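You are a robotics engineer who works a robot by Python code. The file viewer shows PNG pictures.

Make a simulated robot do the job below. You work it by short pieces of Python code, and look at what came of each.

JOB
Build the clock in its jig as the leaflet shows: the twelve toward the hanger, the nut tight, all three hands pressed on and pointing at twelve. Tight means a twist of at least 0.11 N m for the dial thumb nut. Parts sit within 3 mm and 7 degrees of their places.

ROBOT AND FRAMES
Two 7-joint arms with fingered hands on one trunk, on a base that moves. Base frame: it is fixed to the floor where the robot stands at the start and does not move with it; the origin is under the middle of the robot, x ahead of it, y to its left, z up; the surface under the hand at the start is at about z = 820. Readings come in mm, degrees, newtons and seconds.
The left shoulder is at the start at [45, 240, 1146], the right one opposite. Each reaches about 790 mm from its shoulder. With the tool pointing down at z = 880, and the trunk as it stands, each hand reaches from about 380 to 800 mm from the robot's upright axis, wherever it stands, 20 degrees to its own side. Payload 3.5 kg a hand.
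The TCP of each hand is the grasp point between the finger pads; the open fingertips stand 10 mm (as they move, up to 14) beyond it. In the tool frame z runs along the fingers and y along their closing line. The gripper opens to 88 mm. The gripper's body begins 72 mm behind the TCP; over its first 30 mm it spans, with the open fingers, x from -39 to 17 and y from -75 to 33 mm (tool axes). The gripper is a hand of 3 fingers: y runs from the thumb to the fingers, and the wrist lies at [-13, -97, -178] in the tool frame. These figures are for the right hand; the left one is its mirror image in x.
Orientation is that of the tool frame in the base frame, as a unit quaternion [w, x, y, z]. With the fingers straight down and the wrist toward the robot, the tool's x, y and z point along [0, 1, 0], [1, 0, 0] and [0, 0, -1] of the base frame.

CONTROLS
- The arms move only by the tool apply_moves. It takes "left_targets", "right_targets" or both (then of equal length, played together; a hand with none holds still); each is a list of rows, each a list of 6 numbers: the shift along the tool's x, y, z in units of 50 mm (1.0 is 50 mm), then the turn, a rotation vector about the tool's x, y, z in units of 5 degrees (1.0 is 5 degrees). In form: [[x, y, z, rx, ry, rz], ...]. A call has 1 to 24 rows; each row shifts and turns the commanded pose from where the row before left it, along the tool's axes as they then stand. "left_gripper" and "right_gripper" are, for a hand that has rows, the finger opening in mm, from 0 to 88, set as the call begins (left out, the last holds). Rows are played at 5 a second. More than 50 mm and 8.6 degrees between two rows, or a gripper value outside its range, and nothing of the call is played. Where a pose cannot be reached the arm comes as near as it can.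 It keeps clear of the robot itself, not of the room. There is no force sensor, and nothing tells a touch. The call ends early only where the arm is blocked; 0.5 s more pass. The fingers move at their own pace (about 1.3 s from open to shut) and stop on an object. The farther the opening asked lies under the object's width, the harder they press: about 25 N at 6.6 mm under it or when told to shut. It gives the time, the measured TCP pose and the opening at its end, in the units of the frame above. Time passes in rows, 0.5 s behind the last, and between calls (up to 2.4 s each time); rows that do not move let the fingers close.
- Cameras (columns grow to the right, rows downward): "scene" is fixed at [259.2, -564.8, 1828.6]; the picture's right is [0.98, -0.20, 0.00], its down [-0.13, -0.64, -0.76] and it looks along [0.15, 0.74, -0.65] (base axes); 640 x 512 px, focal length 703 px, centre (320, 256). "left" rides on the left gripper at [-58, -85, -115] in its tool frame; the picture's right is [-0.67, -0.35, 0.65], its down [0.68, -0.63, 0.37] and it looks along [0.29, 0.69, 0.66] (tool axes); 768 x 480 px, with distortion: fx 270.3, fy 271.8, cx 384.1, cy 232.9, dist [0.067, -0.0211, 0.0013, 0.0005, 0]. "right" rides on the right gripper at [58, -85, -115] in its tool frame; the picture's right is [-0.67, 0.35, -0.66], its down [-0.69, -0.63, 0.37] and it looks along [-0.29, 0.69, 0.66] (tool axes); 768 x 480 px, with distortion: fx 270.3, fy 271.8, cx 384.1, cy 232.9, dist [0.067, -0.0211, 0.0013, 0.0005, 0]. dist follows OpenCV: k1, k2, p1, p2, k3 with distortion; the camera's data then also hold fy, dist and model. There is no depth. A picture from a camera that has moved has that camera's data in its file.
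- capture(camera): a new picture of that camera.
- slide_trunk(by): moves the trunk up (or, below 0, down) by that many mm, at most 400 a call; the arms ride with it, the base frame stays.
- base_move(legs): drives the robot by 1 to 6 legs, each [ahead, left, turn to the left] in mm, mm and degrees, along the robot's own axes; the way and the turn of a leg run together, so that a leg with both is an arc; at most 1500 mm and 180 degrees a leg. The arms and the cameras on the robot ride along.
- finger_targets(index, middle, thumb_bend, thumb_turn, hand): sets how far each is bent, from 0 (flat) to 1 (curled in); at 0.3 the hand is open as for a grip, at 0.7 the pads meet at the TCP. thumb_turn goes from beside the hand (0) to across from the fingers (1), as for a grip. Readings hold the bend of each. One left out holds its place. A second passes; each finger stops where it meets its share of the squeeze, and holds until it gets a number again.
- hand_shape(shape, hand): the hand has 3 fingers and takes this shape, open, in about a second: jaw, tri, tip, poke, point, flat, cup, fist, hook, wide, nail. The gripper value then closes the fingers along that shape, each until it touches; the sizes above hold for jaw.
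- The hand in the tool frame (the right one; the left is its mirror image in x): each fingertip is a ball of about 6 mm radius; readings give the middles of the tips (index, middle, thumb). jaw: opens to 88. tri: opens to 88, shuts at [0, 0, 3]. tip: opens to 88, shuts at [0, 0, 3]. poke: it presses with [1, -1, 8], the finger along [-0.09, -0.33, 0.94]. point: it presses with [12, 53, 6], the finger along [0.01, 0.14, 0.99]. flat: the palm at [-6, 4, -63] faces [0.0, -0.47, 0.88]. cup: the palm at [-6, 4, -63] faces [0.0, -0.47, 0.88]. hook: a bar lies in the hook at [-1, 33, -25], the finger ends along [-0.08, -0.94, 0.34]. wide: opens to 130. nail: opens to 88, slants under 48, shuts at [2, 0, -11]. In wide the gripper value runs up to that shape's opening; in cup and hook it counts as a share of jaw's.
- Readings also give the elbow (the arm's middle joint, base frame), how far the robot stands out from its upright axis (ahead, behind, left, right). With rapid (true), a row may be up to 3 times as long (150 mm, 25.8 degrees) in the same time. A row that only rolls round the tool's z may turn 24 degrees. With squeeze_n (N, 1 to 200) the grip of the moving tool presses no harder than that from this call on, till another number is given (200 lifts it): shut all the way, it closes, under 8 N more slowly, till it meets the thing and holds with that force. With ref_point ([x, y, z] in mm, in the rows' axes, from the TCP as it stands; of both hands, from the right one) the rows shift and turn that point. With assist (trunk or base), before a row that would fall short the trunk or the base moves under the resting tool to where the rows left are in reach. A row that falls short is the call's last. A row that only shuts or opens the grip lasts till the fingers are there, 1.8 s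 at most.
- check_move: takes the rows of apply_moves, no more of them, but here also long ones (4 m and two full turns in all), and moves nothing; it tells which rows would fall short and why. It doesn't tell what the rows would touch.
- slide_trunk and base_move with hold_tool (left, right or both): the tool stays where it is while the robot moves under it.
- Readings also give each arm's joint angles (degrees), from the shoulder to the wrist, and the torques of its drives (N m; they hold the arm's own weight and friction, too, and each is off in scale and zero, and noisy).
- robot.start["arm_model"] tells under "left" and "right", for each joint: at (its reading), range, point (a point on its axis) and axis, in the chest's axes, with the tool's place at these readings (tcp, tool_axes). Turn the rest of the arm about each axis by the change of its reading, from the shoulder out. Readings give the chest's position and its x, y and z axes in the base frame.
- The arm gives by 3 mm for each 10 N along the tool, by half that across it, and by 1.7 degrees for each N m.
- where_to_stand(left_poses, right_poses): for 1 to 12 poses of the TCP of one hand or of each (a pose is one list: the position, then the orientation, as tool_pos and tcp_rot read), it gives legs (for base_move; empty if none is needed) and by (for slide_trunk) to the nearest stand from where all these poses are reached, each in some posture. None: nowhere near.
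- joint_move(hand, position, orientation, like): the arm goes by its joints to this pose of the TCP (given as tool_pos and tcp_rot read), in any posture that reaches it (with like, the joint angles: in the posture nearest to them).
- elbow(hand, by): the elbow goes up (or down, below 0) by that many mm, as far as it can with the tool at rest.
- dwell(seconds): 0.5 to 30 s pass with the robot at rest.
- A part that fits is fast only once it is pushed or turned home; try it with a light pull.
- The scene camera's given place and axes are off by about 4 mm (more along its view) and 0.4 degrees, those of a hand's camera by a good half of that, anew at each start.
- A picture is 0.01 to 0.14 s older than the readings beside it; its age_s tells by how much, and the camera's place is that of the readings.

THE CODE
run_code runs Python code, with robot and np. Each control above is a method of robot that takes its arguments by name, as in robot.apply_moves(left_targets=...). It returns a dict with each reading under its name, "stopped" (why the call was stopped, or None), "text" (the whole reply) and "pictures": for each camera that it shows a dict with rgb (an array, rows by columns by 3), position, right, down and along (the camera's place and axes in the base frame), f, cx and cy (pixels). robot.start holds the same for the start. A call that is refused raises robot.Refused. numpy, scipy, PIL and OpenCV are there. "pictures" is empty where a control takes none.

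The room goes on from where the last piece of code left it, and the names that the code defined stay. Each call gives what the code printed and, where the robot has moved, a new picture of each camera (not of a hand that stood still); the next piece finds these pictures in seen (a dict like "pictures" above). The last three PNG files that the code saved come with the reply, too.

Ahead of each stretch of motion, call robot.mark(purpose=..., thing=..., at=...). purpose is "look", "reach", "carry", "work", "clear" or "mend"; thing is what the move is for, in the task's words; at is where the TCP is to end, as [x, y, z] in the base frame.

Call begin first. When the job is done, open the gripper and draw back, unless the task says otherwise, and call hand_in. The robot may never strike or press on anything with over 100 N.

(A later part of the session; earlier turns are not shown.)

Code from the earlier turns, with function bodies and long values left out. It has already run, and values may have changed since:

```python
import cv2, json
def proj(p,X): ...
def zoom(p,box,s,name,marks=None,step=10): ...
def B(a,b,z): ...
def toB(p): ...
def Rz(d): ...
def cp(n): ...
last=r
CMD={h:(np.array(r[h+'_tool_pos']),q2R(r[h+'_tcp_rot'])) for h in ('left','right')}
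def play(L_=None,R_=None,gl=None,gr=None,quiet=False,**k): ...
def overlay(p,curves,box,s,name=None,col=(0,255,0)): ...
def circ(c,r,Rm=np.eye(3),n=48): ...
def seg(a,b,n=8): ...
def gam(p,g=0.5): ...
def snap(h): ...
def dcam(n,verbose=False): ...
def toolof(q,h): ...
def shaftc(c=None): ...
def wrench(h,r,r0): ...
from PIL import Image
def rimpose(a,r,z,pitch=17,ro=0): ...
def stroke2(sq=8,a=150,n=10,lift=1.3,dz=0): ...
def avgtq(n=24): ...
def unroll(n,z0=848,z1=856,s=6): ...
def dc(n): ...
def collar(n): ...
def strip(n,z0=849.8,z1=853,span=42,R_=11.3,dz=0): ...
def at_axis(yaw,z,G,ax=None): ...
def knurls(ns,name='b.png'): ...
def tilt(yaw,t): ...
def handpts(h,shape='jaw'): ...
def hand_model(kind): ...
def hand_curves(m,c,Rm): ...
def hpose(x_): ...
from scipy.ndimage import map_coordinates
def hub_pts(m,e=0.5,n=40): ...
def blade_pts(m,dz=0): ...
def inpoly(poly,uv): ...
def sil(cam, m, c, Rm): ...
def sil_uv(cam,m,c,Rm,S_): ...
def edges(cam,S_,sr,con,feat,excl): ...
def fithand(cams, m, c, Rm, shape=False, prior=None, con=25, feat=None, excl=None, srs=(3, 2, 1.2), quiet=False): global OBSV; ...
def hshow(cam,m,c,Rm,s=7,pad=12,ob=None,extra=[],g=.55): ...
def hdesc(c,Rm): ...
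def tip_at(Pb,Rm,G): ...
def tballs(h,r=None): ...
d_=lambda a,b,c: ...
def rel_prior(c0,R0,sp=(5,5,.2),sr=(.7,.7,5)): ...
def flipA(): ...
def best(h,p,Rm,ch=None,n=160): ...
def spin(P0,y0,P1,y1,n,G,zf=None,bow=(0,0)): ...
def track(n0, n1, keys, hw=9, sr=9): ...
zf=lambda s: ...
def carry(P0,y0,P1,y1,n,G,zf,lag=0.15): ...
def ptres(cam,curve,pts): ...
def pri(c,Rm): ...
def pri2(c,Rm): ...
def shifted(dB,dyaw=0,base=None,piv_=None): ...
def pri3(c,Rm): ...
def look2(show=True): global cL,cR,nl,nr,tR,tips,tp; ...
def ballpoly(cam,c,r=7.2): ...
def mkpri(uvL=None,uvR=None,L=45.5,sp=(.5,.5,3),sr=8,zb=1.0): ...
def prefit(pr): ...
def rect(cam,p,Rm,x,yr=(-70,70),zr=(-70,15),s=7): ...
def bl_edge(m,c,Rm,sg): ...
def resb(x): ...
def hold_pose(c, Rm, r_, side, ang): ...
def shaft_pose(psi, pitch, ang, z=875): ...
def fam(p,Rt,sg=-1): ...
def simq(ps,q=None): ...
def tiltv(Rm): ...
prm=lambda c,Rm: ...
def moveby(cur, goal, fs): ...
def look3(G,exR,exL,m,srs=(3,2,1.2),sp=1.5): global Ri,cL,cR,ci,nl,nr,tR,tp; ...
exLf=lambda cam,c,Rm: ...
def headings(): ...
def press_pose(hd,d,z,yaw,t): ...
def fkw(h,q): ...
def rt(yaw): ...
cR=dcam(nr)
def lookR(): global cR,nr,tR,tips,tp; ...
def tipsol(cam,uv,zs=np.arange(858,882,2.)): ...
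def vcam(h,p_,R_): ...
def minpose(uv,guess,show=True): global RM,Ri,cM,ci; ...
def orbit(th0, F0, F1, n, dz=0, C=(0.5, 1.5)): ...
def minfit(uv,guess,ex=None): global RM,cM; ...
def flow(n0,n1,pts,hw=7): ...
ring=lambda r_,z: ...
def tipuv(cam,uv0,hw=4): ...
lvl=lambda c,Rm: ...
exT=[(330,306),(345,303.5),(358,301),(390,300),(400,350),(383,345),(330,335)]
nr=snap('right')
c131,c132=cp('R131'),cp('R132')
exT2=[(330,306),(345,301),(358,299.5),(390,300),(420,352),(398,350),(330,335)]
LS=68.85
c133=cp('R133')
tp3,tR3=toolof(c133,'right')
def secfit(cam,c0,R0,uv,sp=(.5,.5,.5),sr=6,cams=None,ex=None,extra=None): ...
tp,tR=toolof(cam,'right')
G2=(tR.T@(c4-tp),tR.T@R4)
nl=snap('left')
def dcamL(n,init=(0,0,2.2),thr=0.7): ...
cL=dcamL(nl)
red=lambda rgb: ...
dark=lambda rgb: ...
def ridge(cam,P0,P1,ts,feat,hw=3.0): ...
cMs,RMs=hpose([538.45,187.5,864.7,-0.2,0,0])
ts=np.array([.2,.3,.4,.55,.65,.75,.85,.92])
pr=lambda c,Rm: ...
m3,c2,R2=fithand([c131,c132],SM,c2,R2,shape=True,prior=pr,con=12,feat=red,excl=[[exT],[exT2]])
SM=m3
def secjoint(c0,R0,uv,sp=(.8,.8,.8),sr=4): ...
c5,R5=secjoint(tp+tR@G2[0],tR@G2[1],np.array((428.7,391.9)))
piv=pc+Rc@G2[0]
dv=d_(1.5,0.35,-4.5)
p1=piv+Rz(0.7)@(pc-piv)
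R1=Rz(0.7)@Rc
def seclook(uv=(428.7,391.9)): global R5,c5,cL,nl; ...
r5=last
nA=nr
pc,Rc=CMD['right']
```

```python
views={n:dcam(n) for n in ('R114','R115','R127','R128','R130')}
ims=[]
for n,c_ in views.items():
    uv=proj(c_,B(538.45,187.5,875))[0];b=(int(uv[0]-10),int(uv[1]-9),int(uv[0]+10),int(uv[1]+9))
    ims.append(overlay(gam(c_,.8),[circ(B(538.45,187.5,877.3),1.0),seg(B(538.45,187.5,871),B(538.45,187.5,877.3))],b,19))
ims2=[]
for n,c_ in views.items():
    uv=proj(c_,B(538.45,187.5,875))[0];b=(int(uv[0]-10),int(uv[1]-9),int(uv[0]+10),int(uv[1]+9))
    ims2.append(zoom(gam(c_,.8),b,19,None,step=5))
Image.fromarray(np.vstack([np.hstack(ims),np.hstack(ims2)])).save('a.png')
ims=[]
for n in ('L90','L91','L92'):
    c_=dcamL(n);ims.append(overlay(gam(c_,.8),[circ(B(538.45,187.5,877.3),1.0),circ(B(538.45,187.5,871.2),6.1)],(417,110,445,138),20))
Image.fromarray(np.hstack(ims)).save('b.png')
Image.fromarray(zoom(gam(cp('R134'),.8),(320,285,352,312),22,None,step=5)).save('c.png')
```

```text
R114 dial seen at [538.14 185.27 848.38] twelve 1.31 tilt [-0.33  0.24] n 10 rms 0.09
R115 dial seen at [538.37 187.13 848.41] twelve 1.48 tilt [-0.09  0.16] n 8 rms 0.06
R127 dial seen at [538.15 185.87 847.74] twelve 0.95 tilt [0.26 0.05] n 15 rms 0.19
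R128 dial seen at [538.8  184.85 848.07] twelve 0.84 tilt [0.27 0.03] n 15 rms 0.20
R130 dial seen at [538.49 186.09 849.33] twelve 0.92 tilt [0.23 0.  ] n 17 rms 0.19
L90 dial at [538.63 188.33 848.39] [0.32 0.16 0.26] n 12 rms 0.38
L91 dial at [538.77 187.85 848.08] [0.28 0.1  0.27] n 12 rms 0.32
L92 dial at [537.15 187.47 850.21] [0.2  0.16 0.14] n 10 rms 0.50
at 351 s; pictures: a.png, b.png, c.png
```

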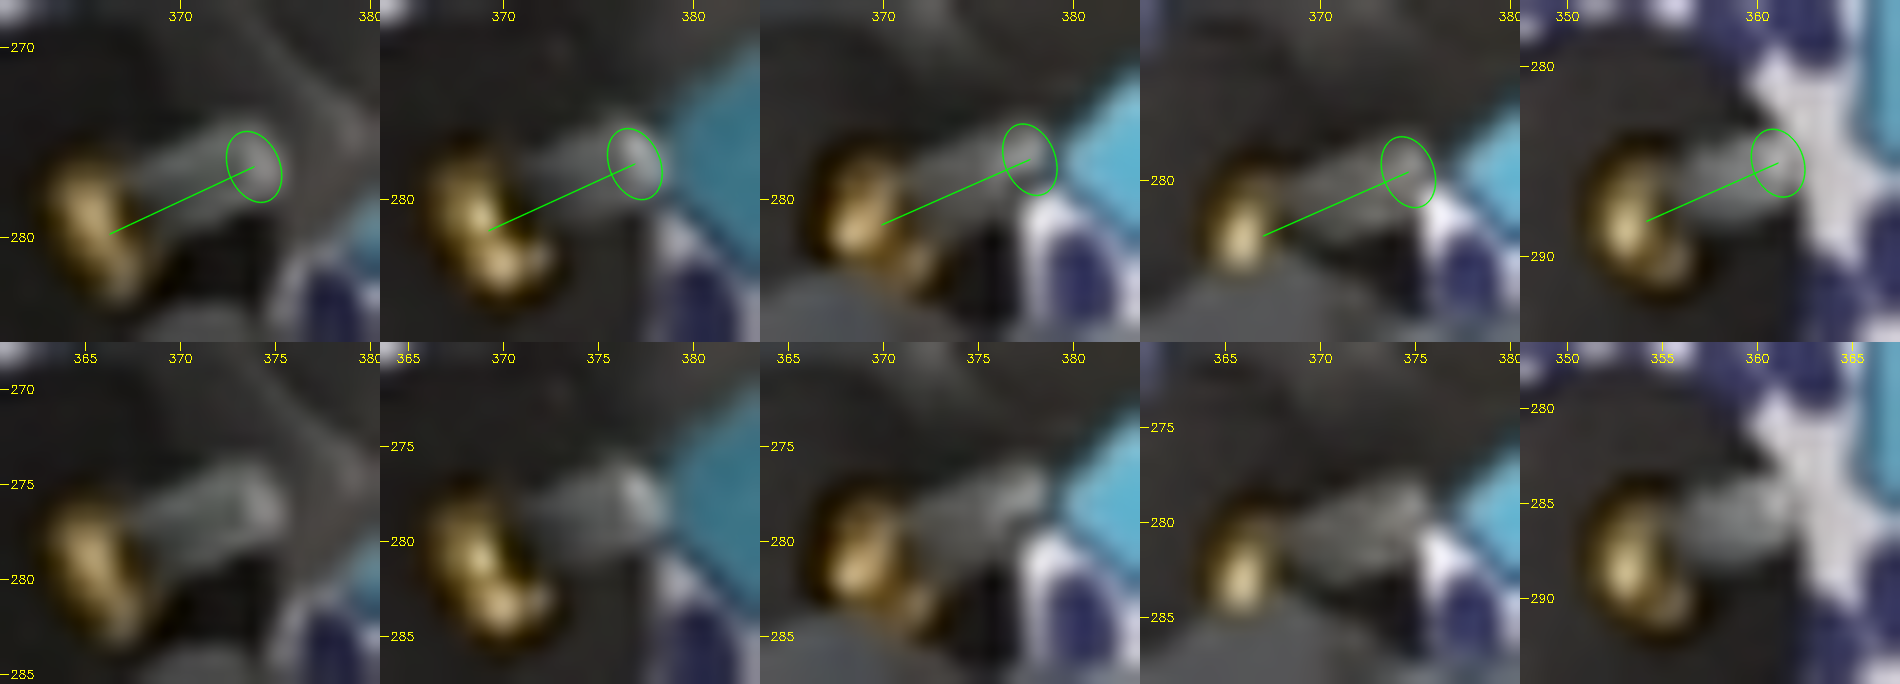

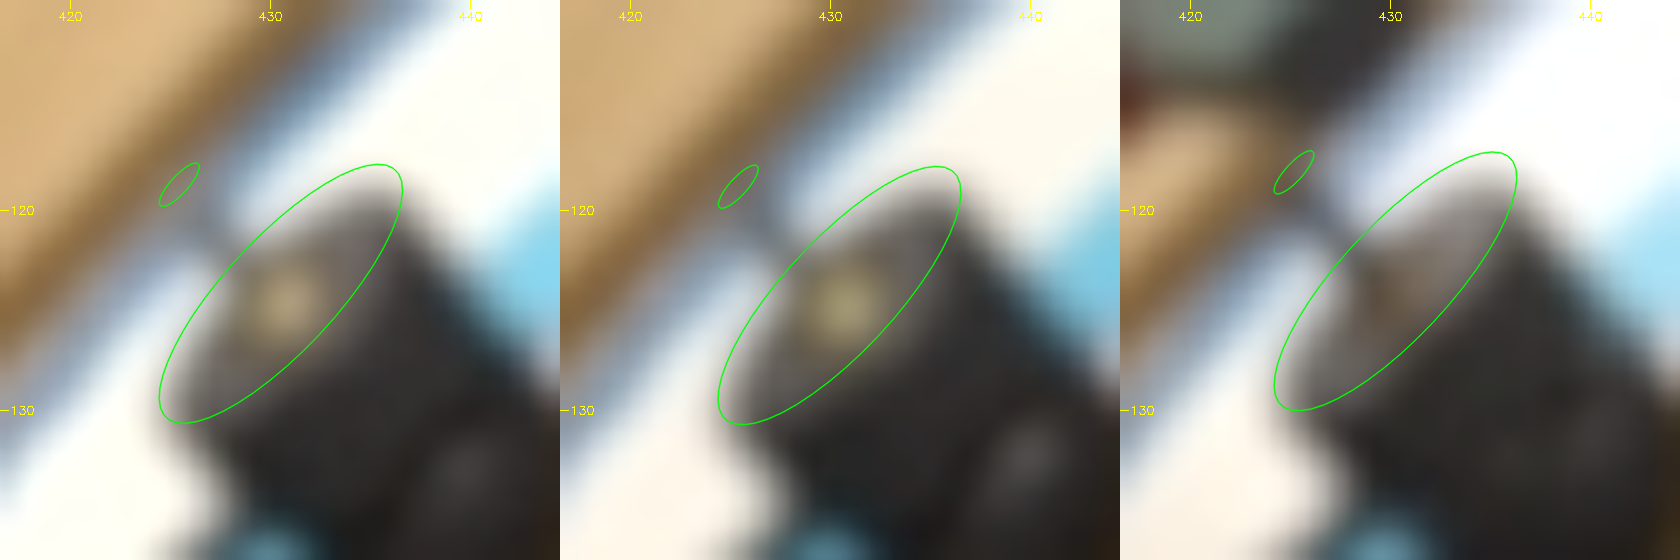

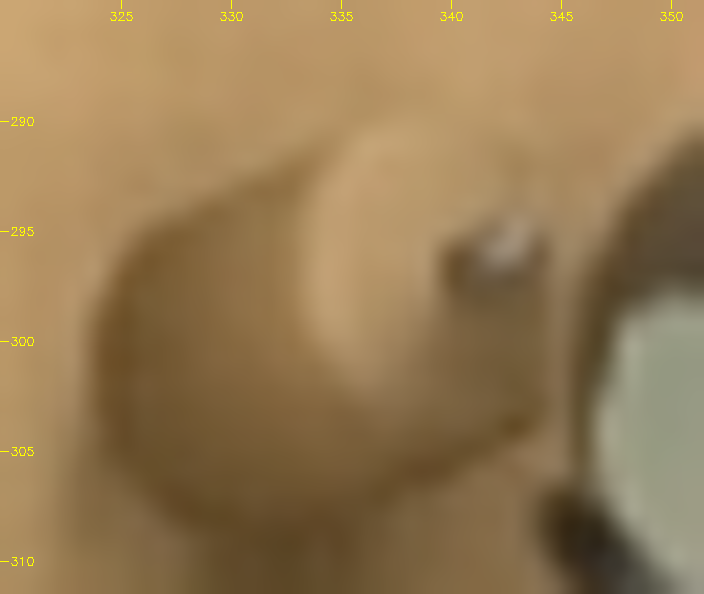

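```python
edges_old=edges
def edges2(cam,S_,sr,con,feat,excl):
    rgb=cam['rgb'].astype(float);ts_=np.arange(-3,3.01,.25);out=[]
    for s_ in S_:
        uv,nr_=s_[4],s_[5]
        if any(inpoly(np.array(e_),[uv])[0]>0 for e_ in excl):continue
        P_=uv+ts_[:,None]*nr_;tg=np.array([-nr_[1],nr_[0]])
        V=np.stack([np.mean([map_coordinates(rgb[...,ch],[(P_+k*tg)[:,1],(P_+k*tg)[:,0]],order=1) for k in(-.7,0,.7)],0) for ch in range(3)],1)
        if s_[0]=='b':
            g=np.gradient(V[:,1]);g[:6]=0;g[-6:]=0;i=g.argmax()
            if V[min(i+5,24),1]-V[max(i-5,0),1]<30 or i<=6 or i>=18:continue
            di=.5*(g[i-1]-g[i+1])/(g[i-1]-2*g[i]+g[i+1]);out.append((s_,uv+(ts_[i]+di*.25)*nr_));continue
        a,b=V[2:5].mean(0),V[-5:-2].mean(0)
        if a[0]<1.6*a[1] or b[0]>1.45*b[1] or np.linalg.norm(a-b)<45:continue
        f=(V-a)@(b-a)/((b-a)@(b-a));res=np.linalg.norm(V-a-f[:,None]*(b-a),axis=1)[3:-3].max()
        if res>.3*np.linalg.norm(a-b):continue
        i=np.argmax(f>.5)
        if i<5 or i>19:continue
        out.append((s_,uv+(ts_[i-1]+.25*(.5-f[i-1])/(f[i]-f[i-1]))*nr_))
    return out
edges=edges2
pr=lambda c,Rm:np.r_[np.degrees(Rm[:2,2])/0.5,toB(c-B(522.4,-163.1,837.7))/np.array([.4,.4,.3])]
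m4,c2,R2=fithand([c131,c132],SM,c2,R2,shape=True,prior=pr,excl=[[exT],[exT2]]);print(hdesc(c2,R2));SM=m4
ims=[]
c3,R3=secfit(c133,c2,R2,np.array((429.3,390.6)),sr=2);print('on peg',hdesc(c3,R3));G2=(tR3.T@(c3-tp3),tR3.T@R3);print(G2[0])
for nR_,nL_,uv in (('R135','L92',(428.7,391.9)),('R136','L93',(428.5,391.8)),('R137','L94',(431.5,392.3)),('R138','L95',(425.6,392.0))):
    cR=dcam(nR_);cL=dcamL(nL_);tp,tR=toolof(cR,'right')
    c5,R5=secjoint(tp+tR@G2[0],tR@G2[1],np.array(uv),sr=2.5);print(nR_,'fit ',hdesc(c5,R5),'\n   by G',toB(tp+tR@G2[0]))
    im=overlay(gam(cR,.8),hand_curves(SM,c5,R5)[1:]+[circ(B(538.45,187.7,877.3),1.15)],(347,265,385,298),12)
    for _,p_ in OBSV[0]: cv2.circle(im,tuple(np.round((p_-[347,265]+.5)*12).astype(int).tolist()),2,(255,0,255),-1)
    ims.append(im)
Image.fromarray(np.hstack(ims)).save('a.png')
```

```text
n [74, 74] rms 0.11 sd [0.06 0.22 0.25 0.49 0.5  0.45 0.06 0.2  0.34 1.21 2.31 0.11 1.73] {'r': np.float64(6.333140577133734), 'h': np.float64(8.372260873742192), 'rh': 1.1, 'bl': [(6.0, np.float64(0.9300228889587507)), (np.float64(46.37121523574387), np.float64(1.2052170093011096)), (np.float64(70.28295547708639), 0)], 'zb': np.float64(0.9418392580990921), 'th': 0.8}
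foot [ 522.28 -163.21  837.72] heading -2.2 blade rise 0.3 axis [-0.01  0.    1.  ]
n [75] rms 0.16 sd [0.08 0.38 0.39 1.5  0.57 0.32] 
on peg foot [ 522.6  -163.12  838.03] heading -5.1 blade rise 0.1 axis [-0.    0.01  1.  ]
[-0.24 -0.82  7.09]
R135 dial seen at [538.8  186.11 848.96] twelve 0.90 tilt [0.18 0.14] n 17 rms 0.19
L92 dial at [537.15 187.47 850.21] [0.2  0.16 0.14] n 10 rms 0.50
n [71] rms 0.22 sd [0.12 0.17 0.15 1.93 0.83 0.21] 
n [70] rms 0.22 sd [0.13 0.18 0.15 2.09 0.9  0.22] 
ref -0.02 left res [-0.06 -0.04 -0.34  0.05  0.12  0.13  0.03  0.14]
R135 fit  foot [537.1  186.72 883.43] heading 0.3 blade rise -0.6 axis [0.01 0.01 1.  ] 
   by G [537.02 186.92 883.18]
R136 dial seen at [539.25 184.47 847.93] twelve 0.94 tilt [0.33 0.15] n 16 rms 0.20
L93 dial at [537.02 187.91 850.42] [0.2  0.21 0.05] n 10 rms 0.48
n [75] rms 0.23 sd [0.1  0.16 0.15 1.71 0.77 0.21] 
n [75] rms 0.19 sd [0.1  0.16 0.15 1.7  0.77 0.22] 
ref -0.03 left res [ 0.07  0.03 -0.1  -0.18 -0.26  0.06  0.29  0.23]
R136 fit  foot [539.06 187.74 877.72] heading 1.1 blade rise -0.7 axis [0.01 0.01 1.  ] 
   by G [538.99 188.07 877.37]
R137 dial seen at [540.08 185.91 847.82] twelve 0.89 tilt [0.23 0.18] n 15 rms 0.18
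L94 dial at [537.12 187.57 850.25] [0.23 0.17 0.12] n 10 rms 0.43
n [77] rms 0.29 sd [0.12 0.16 0.14 1.91 0.84 0.2 ] 
n [76] rms 0.29 sd [0.13 0.16 0.14 1.9  0.84 0.19] 
ref 0.05 left res [-0.05 -0.02 -0.    0.02  0.05 -0.    0.07  0.11]
R137 fit  foot [538.94 187.12 877.15] heading 0.8 blade rise 0.6 axis [-0.01  0.01  1.  ] 
   by G [538.55 187.08 876.46]
R138 dial seen at [540.13 185.93 847.81] twelve 0.90 tilt [0.23 0.16] n 15 rms 0.20
L95 dial at [537.13 187.44 850.17] [0.21 0.15 0.13] n 10 rms 0.51
n [77] rms 0.25 sd [0.1  0.18 0.16 1.77 0.78 0.25] 
n [77] rms 0.25 sd [0.1  0.17 0.15 1.76 0.78 0.25] 
ref 0.00 left res [ 0.08  0.03 -0.1  -0.38 -0.28  0.06  0.15  0.3 ]
R138 fit  foot [538.8  186.64 877.77] heading 0.9 blade rise -2.8 axis [ 0.05 -0.    1.  ] 
   by G [539.05 187.23 876.35]
at 351 s; pictures: a.png
```

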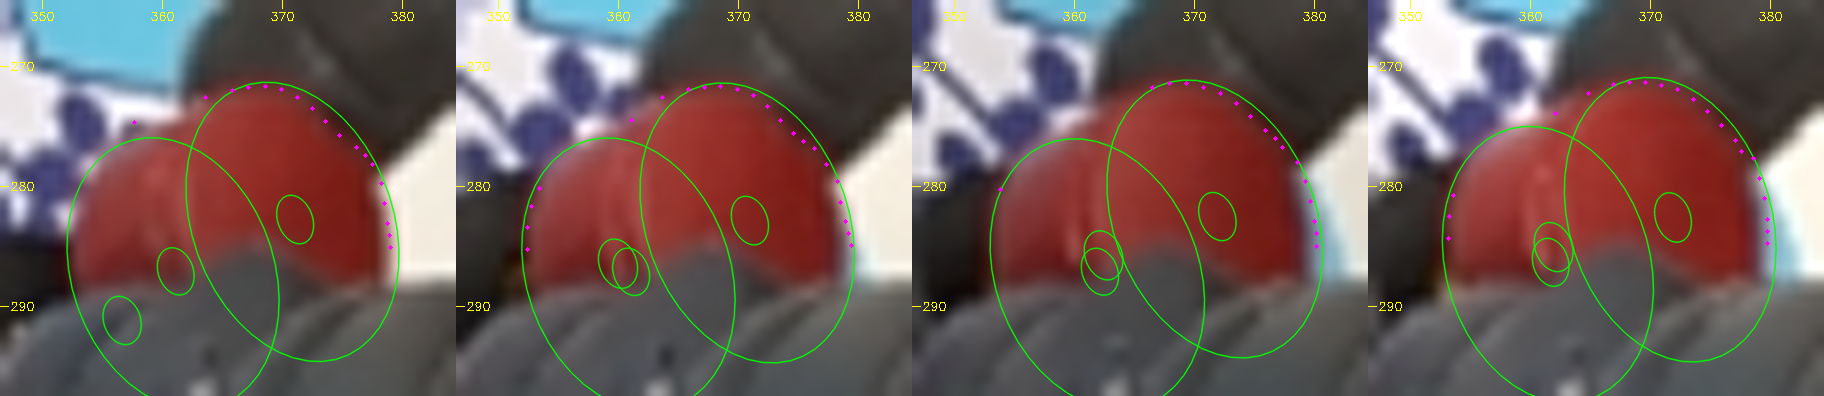

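```python
def findtip(cam,c,Rm):
    # end of the needle in the right picture
    rgb=cam['rgb'].astype(float);a,b=proj(cam,np.array([c+Rm@[50,0,.9],c+Rm@[LS,0,.9]]));G_=rgb[...,1]
    best=None
    for da in np.arange(-8,8.1,.25):
      for db in np.arange(-3,3.1,.5):
        tg=(b-a)/np.linalg.norm(b-a);nn=np.array([-tg[1],tg[0]]);A=a+nn*(da*.72+db*.3);Bq=b+nn*da
        Q=A+(Bq-A)*np.linspace(0,.85,25)[:,None];v=map_coordinates(G_-.35*rgb[...,0],[Q[:,1],Q[:,0]],order=1).mean()
        if best is None or v<best[0]:best=(v,A,Bq)
    _,A,Bq=best;tg=(Bq-A)/np.linalg.norm(Bq-A);s=np.arange(-6,7,.25);Q=Bq+s[:,None]*tg;v=map_coordinates(G_,[Q[:,1],Q[:,0]],order=3)
    g=np.convolve(np.gradient(v),np.ones(3)/3,'same');return Q[g[3:-3].argmax()+3]
def seclook():
    global nl,cL,c5,R5
    lookR();nl=snap('left');cL=dcamL(nl)
    print('by G',hdesc(tp+tR@G2[0],tR@G2[1]));uv=findtip(cR,tp+tR@G2[0],tR@G2[1]);print('tip',uv)
    c5,R5=secjoint(tp+tR@G2[0],tR@G2[1],uv,sr=2.5);print('fit ',hdesc(c5,R5),'in tool',tR.T@(c5-tp))
    Image.fromarray(hshow(cR,SM,c5,R5,s=8,pad=18,g=.7,ob=OBSV[0],extra=[circ(B(538.45,187.7,877.3),1.15)])).save('a.png')
    Image.fromarray(zoom(gam(cL,0.7),(355,90,465,200),10,None)).save('c.png')
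print(findtip(cR,tp+tR@G2[0],tR@G2[1]))
pc,Rc=CMD['right']
play(R_=[(pc+d_(-.5,1.0,0)*s,Rc) for s in (.4,.75,1)])
seclook();print('F',wrench('right',last,r5))
```

```text
[425.19 391.47]
t 351.9 chest [24.2, 128.6, 1149.6]
right [428.6 377.1 883.8] B [539.31 187.2  883.8 ] err [ 0.89 -1.47 -1.62] rot err [-0.09  0.41 -0.25] w 4.6 
   q [86.7, 25.8, -79.2, 70.1, 137.8, -65.2, -44.0] el [450.5, 26.7, 1111.1] tips [[0.7, 8.7, 4.0], [-7.3, -2.5, -44.2], [-0.4, -12.2, 3.0]]
R139 dial seen at [538.02 185.78 849.02] twelve 0.96 tilt [0.27 0.16] n 15 rms 0.20
R139 PT [538.53 188.62 879.77] idx [534.96 196.64 879.28] thumb [542.94 177.26 879.07] shaft in tool [ 0.44 -1.03  2.94] cmd-true [0.46 0.44 2.65] yaw 109.4 w 4.6 [[0.7, 8.7, 4.0], [-7.3, -2.5, -44.2], [-0.4, -12.2, 3.0]]
L96 dial at [537.19 187.39 850.15] [0.19 0.14 0.13] n 10 rms 0.54
by G foot [538.94 188.16 875.64] heading 1.4 blade rise 0.2 axis [-0.  0.  1.]
tip [421.26 392.52]
code300:10: RuntimeWarning: invalid value encountered in scalar divide
  w=np.linspace(v[0],v[-1],len(v))-v;w=np.maximum(w-.35*w.max(),0);out.append((w*s).sum()/w.sum())
Traceback (most recent call last):
  File "code307", line 23, in <module>
    seclook();print('F',wrench('right',last,r5))
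    ~~~~~~~^^
  File "code307", line 17, in seclook
    c5,R5=secjoint(tp+tR@G2[0],tR@G2[1],uv,sr=2.5);print('fit ',hdesc(c5,R5),'in tool',tR.T@(c5-tp))
          ~~~~~~~~^^^^^^^^^^^^^^^^^^^^^^^^^^^^^^^^
  File "code301", line 10, in secjoint
    c,Rm=secfit(cR,c0,R0,uv,sp=sp,sr=sr,extra=ext)
         ~~~~~~^^^^^^^^^^^^^^^^^^^^^^^^^^^^^^^^^^^
  File "code297", line 9, in secfit
    s=least_squares(lambda x:pr(c0+x[:3],Rot.from_rotvec(np.radians(x[3:])).as_matrix()@R0),np.zeros(6))
ValueError: Residuals are not finite in the initial point.
at 352 s; pictures: scene
```

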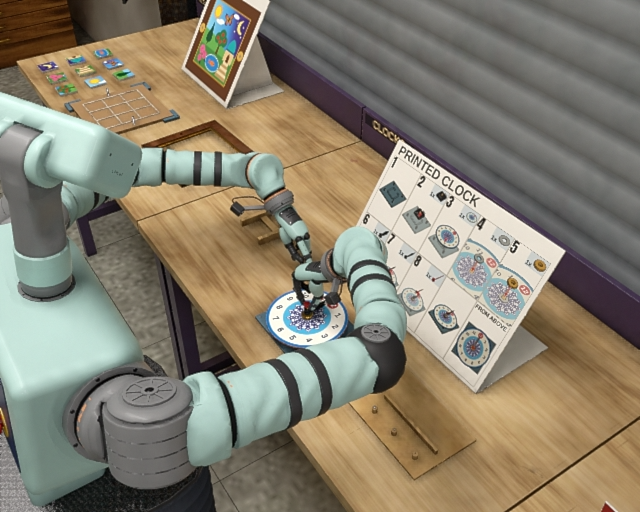

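```python
Image.fromarray(zoom(gam(cR,0.7),(335,260,440,400),8,None)).save('b.png')
Image.fromarray(zoom(gam(cL,0.7),(355,90,465,200),10,None)).save('c.png')
def secjoint(c0,R0,uv,sp=(.8,.8,1.2),sr=4):
    om,nn=ridge(cL,cMs+RMs@[0,0,.8],cMs+RMs@[66,0,.8],ts,dark,3.5);ref=np.nanmedian(om)
    c,Rm=secfit(cR,c0,R0,uv,sp=sp,sr=sr)
    for it in range(2):
        P0,P1=c+Rm@[0,0,.9],c+Rm@[68.85,0,.9]
        o,nn=ridge(cL,P0,P1,ts,red,hw=4 if it==0 else 3);tgt=np.array([proj(cL,P0+(P1-P0)*t)[0]@nn for t in ts])+o-ref
        ext=lambda c,Rm:np.nan_to_num((proj(cL,np.array([c+Rm@[68.85*t,0,.9] for t in ts]))@nn-tgt)/.25)
        c,Rm=secfit(cR,c,Rm,uv,sp=sp,sr=sr,extra=ext)
    print('ref %.2f'%ref,'left res',(ext(c,Rm)*.25).round(2));return c,Rm
c0_,R0_=hpose([538.7,187.6,877,1,5,0])
c5,R5=secjoint(c0_,R0_,np.array((421.3,392.5)));print('fit ',hdesc(c5,R5),'in tool',tR.T@(c5-tp));print('F',wrench('right',last,r5))
Image.fromarray(hshow(cR,SM,c5,R5,s=8,pad=18,g=.7,ob=OBSV[0],extra=[circ(B(538.45,187.7,877.3),1.15)])).save('a.png')
```

```text
n [75] rms 0.33 sd [0.16 0.6  0.61 2.06 0.92 0.49] 
n [67] rms 0.31 sd [0.18 0.22 0.2  2.66 1.19 0.42] 
n [66] rms 0.22 sd [0.15 0.19 0.17 2.51 1.13 0.38] 
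ref -0.01 left res [-0.26 -0.   -0.03  0.17  0.17 -0.05  0.07  0.03]
fit  foot [538.75 186.84 877.07] heading 1.5 blade rise -5.3 axis [0.09 0.02 1.  ] in tool [ 0.38 -1.9   5.6 ]
F [0.04 0.39 0.1 ]
at 352 s; pictures: b.png, c.png, a.png
```

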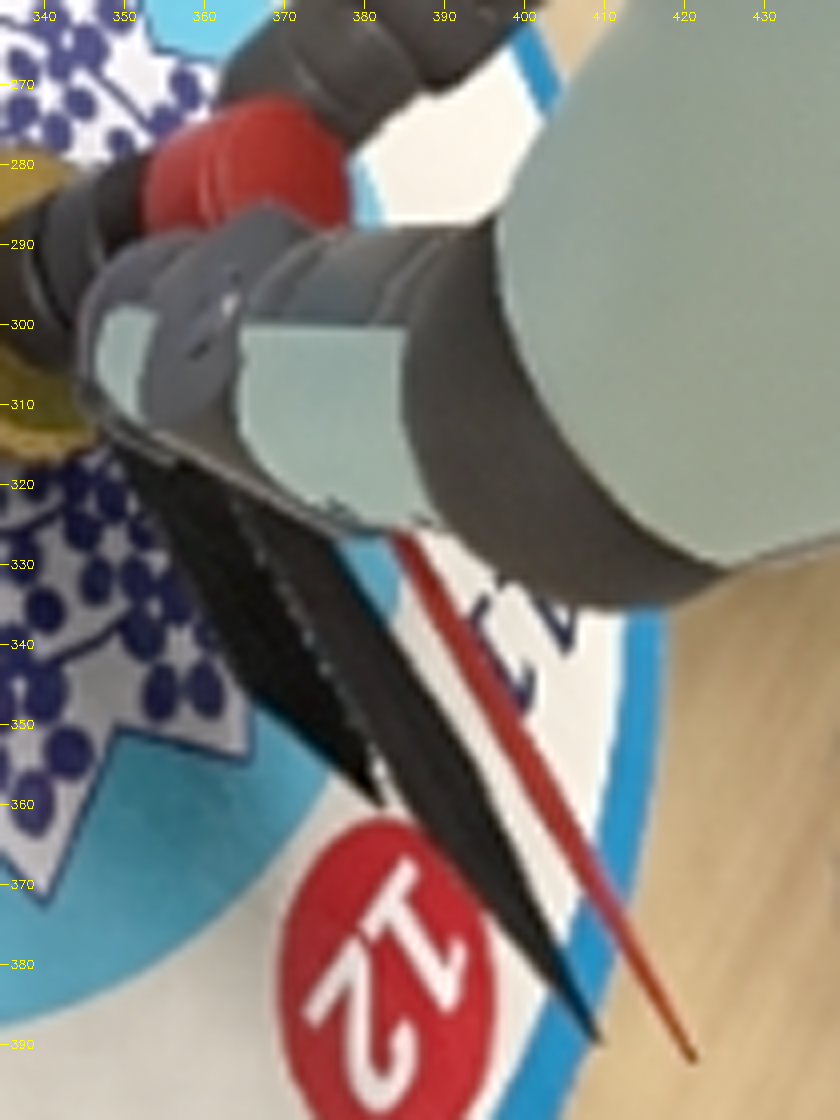

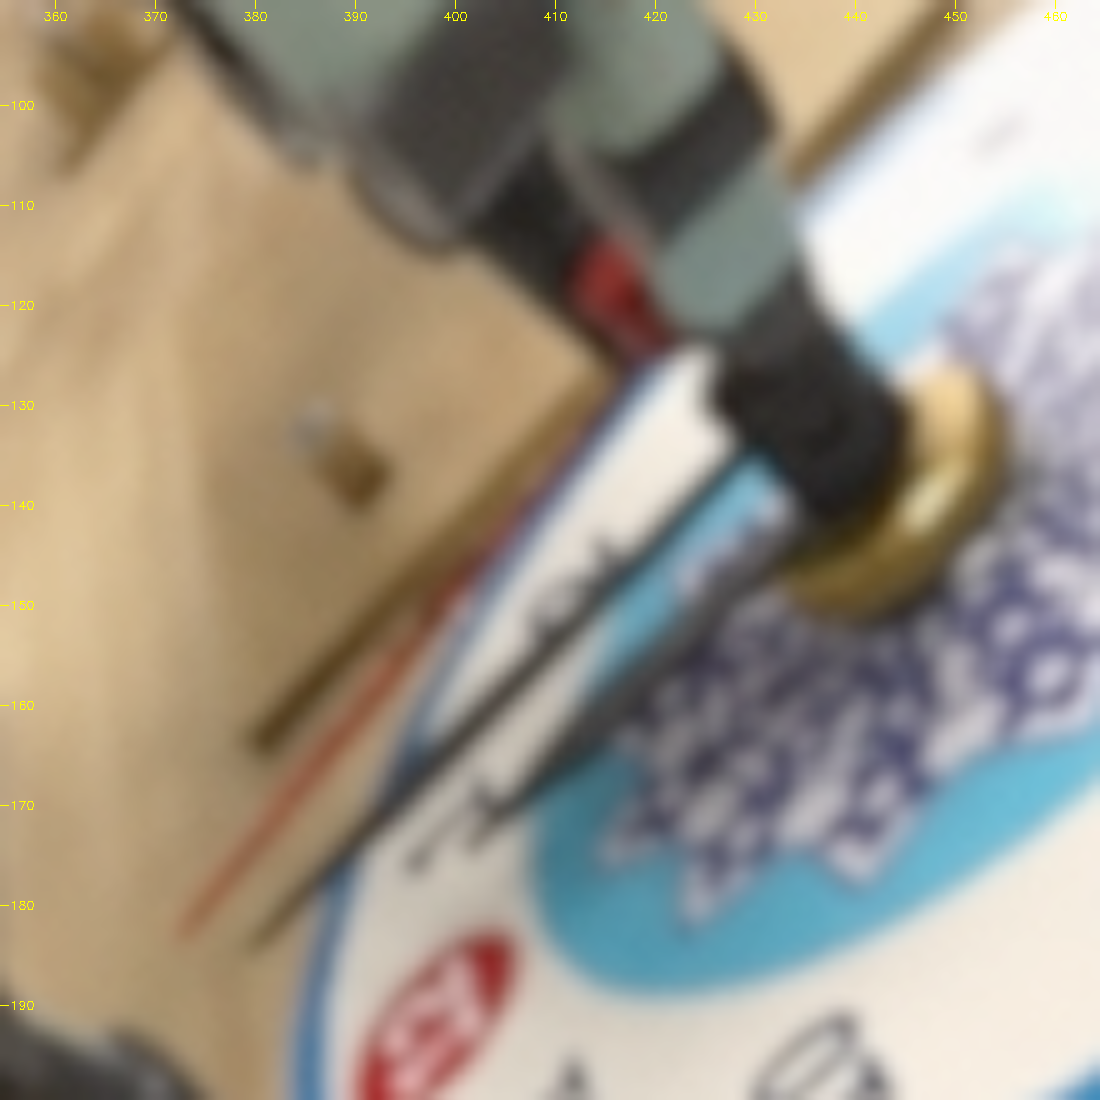

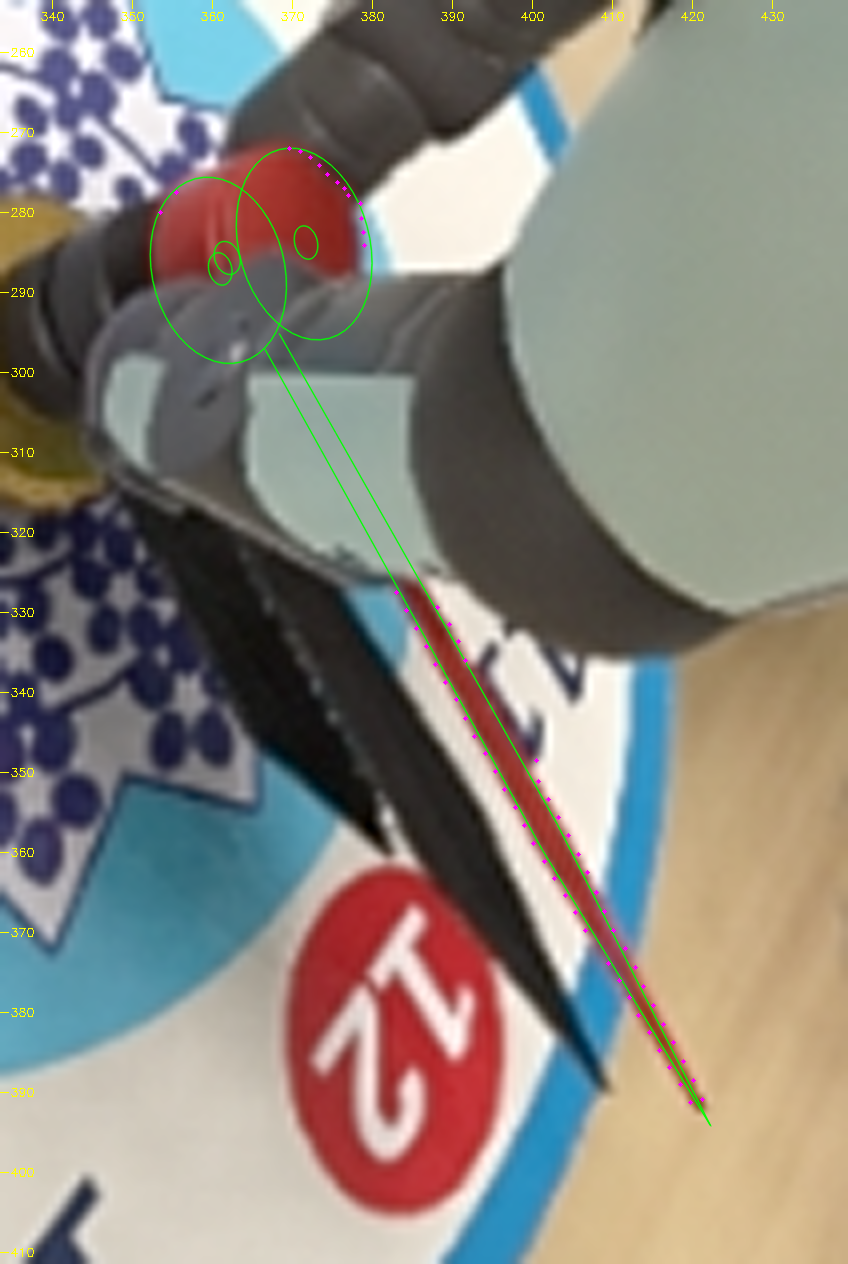

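```python
pc,Rc=CMD['right'];piv=pc+Rc@G2[0];p1=piv+Rz(-0.5)@(pc-piv);R1=Rz(-0.5)@Rc;r6=last
Rs=[(p1+d_(-.4,-.1,-.5),R1),(p1+d_(-.6,-.2,-1.5),R1),(p1+d_(-.6,-.2,-2.7),R1),(p1+d_(-.6,-.2,-3.7),R1)]
robot.mark(purpose='work',thing='second hand',at=list(Rs[-1][0]-[0,0,2]))
play(R_=Rs)
lookR();nl=snap('left');cL=dcamL(nl);print('F',wrench('right',last,r5));print('by G',hdesc(tp+tR@G2[0],tR@G2[1]))
Image.fromarray(zoom(gam(cR,0.7),(335,260,440,400),8,None)).save('b.png')
Image.fromarray(zoom(gam(cL,0.7),(355,90,465,200),10,None)).save('c.png')
uv=findtip(cR,tp+tR@G2[0],tR@G2[1]);print(uv)
```

```text
t 352.9 chest [24.2, 128.5, 1149.6]
right [428.9 376.2 880. ] B [539.25 186.26 880.  ] err [ 1.67 -1.96 -1.72] rot err [ 0.12  0.5  -0.23] w 4.4 
   q [86.3, 25.8, -79.4, 70.3, 137.2, -64.5, -43.7] el [451.8, 27.3, 1111.4] tips [[0.7, 8.7, 4.0], [-7.3, -2.5, -44.2], [-0.4, -12.2, 3.0]]
R140 dial seen at [539.09 186.26 849.02] twelve 0.86 tilt [0.23 0.12] n 16 rms 0.20
R140 PT [537.97 188.45 876.14] idx [534.48 196.5  875.65] thumb [542.28 177.05 875.44] shaft in tool [-0.15 -1.05  2.94] cmd-true [0.42 0.41 2.58] yaw 108.9 w 4.4 [[0.7, 8.7, 4.0], [-7.3, -2.5, -44.2], [-0.4, -12.2, 3.0]]
L97 dial at [537.19 187.29 850.14] [0.2  0.15 0.13] n 10 rms 0.44
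F [0.47 0.41 0.36]
by G foot [538.38 187.98 872.01] heading 0.8 blade rise 0.1 axis [-0.  0.  1.]
[427.06 392.65]
at 353 s; pictures: scene, right, b.png, c.png
```

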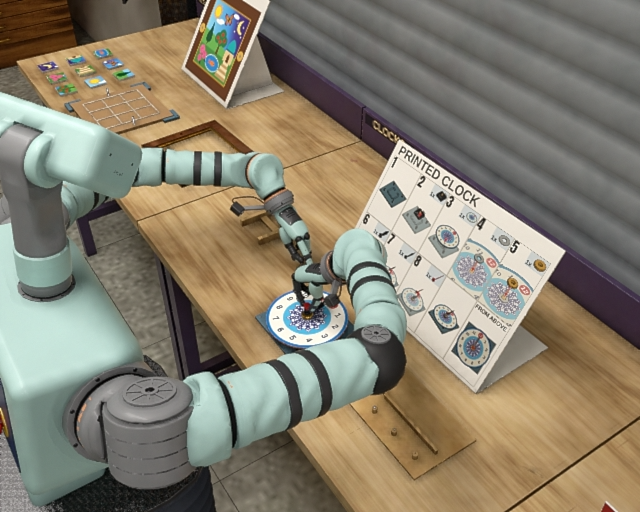

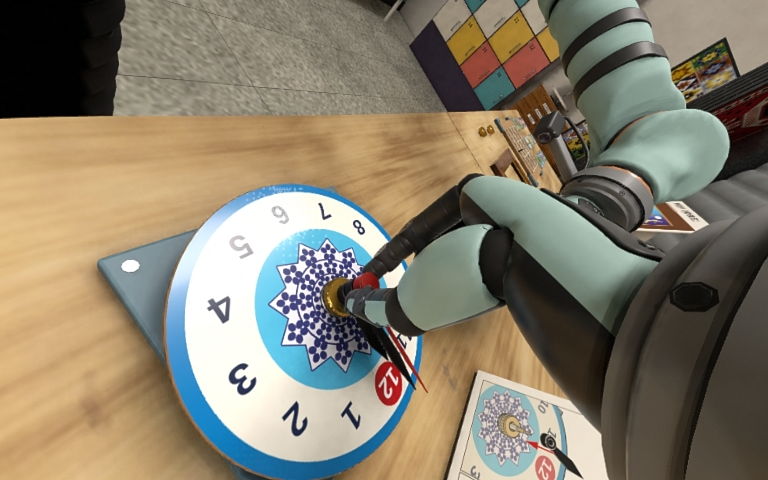

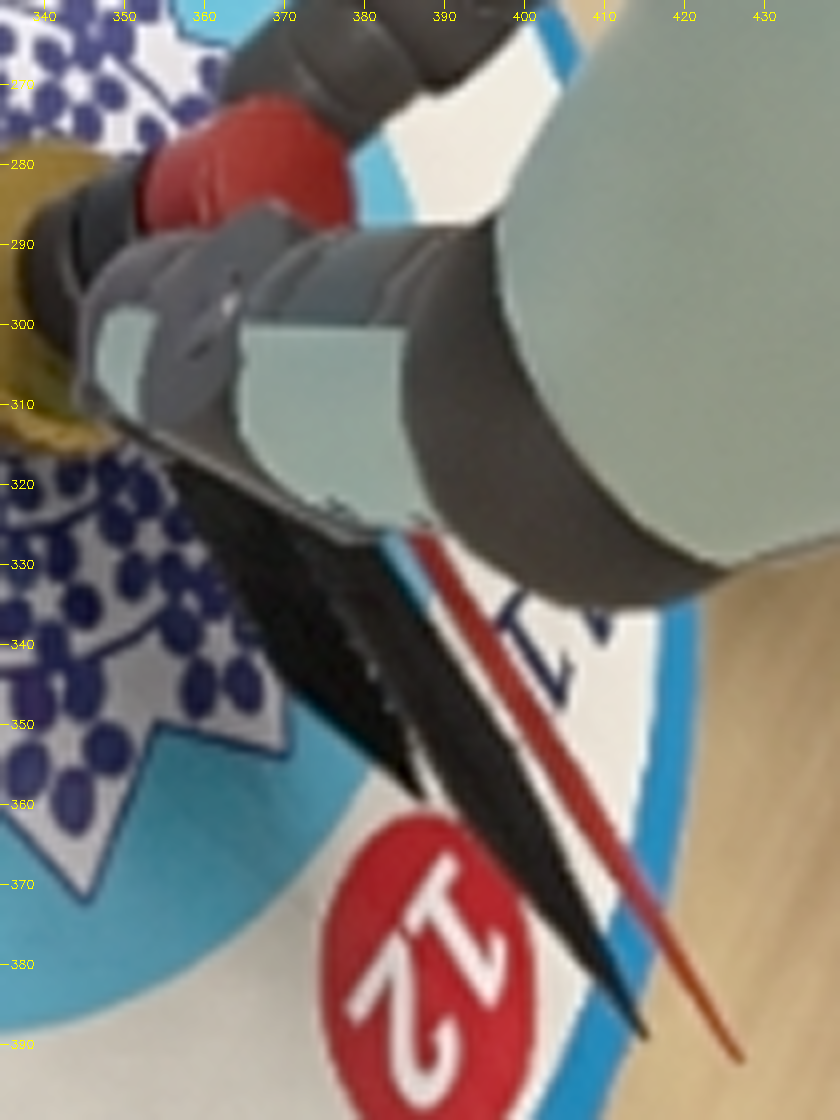

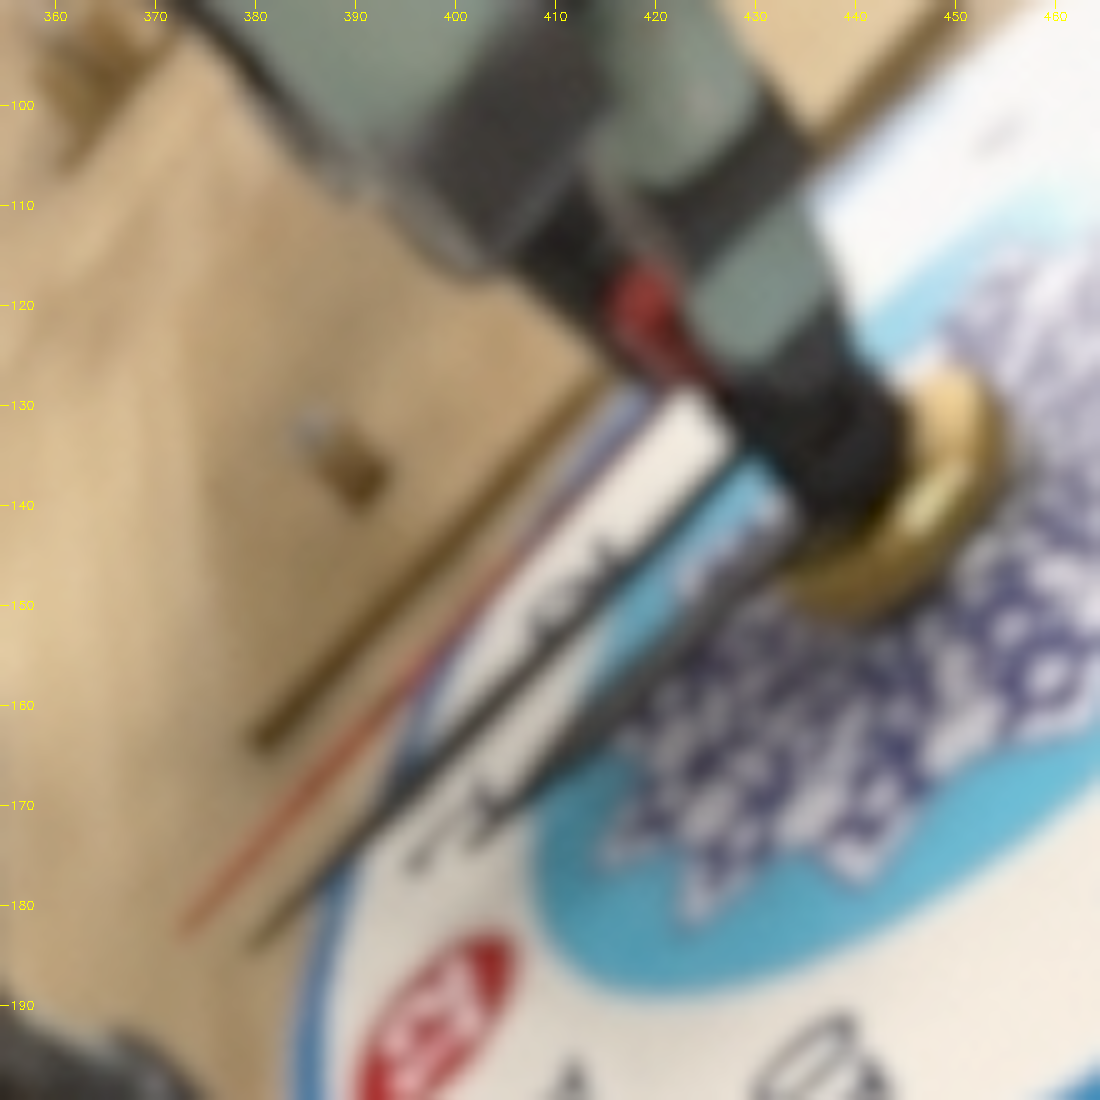

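```python
c0_,R0_=hpose([538.45,187.7,872.3,.5,1,0])
c5,R5=secfit(cR,c0_,R0_,uv,sp=(.25,.25,1.5),sr=3);print('fit ',hdesc(c5,R5),'in tool',tR.T@(c5-tp))
if abs(np.degrees(np.arctan2(*toB(R5[:,0])[1::-1]))-0.7)<2:
    pc,Rc=CMD['right']
    play(R_=[(pc-[0,0,z],Rc) for z in (1.2,2.4,3.4)])
    lookR();nl=snap('left');print('F',wrench('right',last,r5));print('by G',hdesc(tp+tR@G2[0],tR@G2[1]))
    uv=findtip(cR,tp+tR@G2[0],tR@G2[1]);print(uv)
    c5,R5=secfit(cR,c0_,R0_,uv,sp=(.25,.25,1.5),sr=3);print('fit ',hdesc(c5,R5),'in tool',tR.T@(c5-tp))
    Image.fromarray(hshow(cR,SM,c5,R5,s=8,pad=22,g=.7,ob=OBSV[0])).save('b.png')
    Image.fromarray(zoom(gam(cp(nl),0.7),(355,90,465,200),10,None)).save('c.png')
```

```text
n [76] rms 0.21 sd [0.12 0.24 0.27 2.33 1.   0.27] 
fit  foot [538.48 187.74 872.3 ] heading 0.0 blade rise -1.1 axis [0.02 0.04 1.  ] in tool [-0.26 -1.06  6.79]
t 353.8 chest [24.0, 128.3, 1149.7]
right [428.2 377.  878.2] B [538.9  187.26 878.2 ] err [ 0.97 -1.16 -0.12] rot err [ 0.12  0.5  -0.23] w 4.4 
   q [86.1, 25.5, -79.3, 69.8, 137.1, -64.6, -44.0] el [450.6, 25.5, 1106.9] tips [[0.7, 8.7, 4.0], [-7.3, -2.5, -44.2], [-0.4, -12.2, 3.0]]
R141 dial seen at [539.53 185.17 848.73] twelve 0.88 tilt [0.29 0.07] n 15 rms 0.19
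R141 PT [538.24 188.78 873.71] idx [534.75 196.83 873.21] thumb [542.56 177.39 873.  ] shaft in tool [ 0.22 -1.28  2.93] cmd-true [0.15 0.08 1.62] yaw 108.9 w 4.4 [[0.7, 8.7, 4.0], [-7.3, -2.5, -44.2], [-0.4, -12.2, 3.0]]
F [0.34 0.45 2.5 ]
by G foot [538.65 188.31 869.57] heading 0.9 blade rise 0.1 axis [-0.  0.  1.]
[431.07 393.34]
n [81] rms 0.13 sd [0.09 0.24 0.26 1.79 0.81 0.26] 
fit  foot [538.45 187.67 871.55] heading -0.4 blade rise 0.3 axis [-0.    0.01  1.  ] in tool [ 0.16 -1.25  5.09]
at 354 s; pictures: scene, b.png, c.png
```

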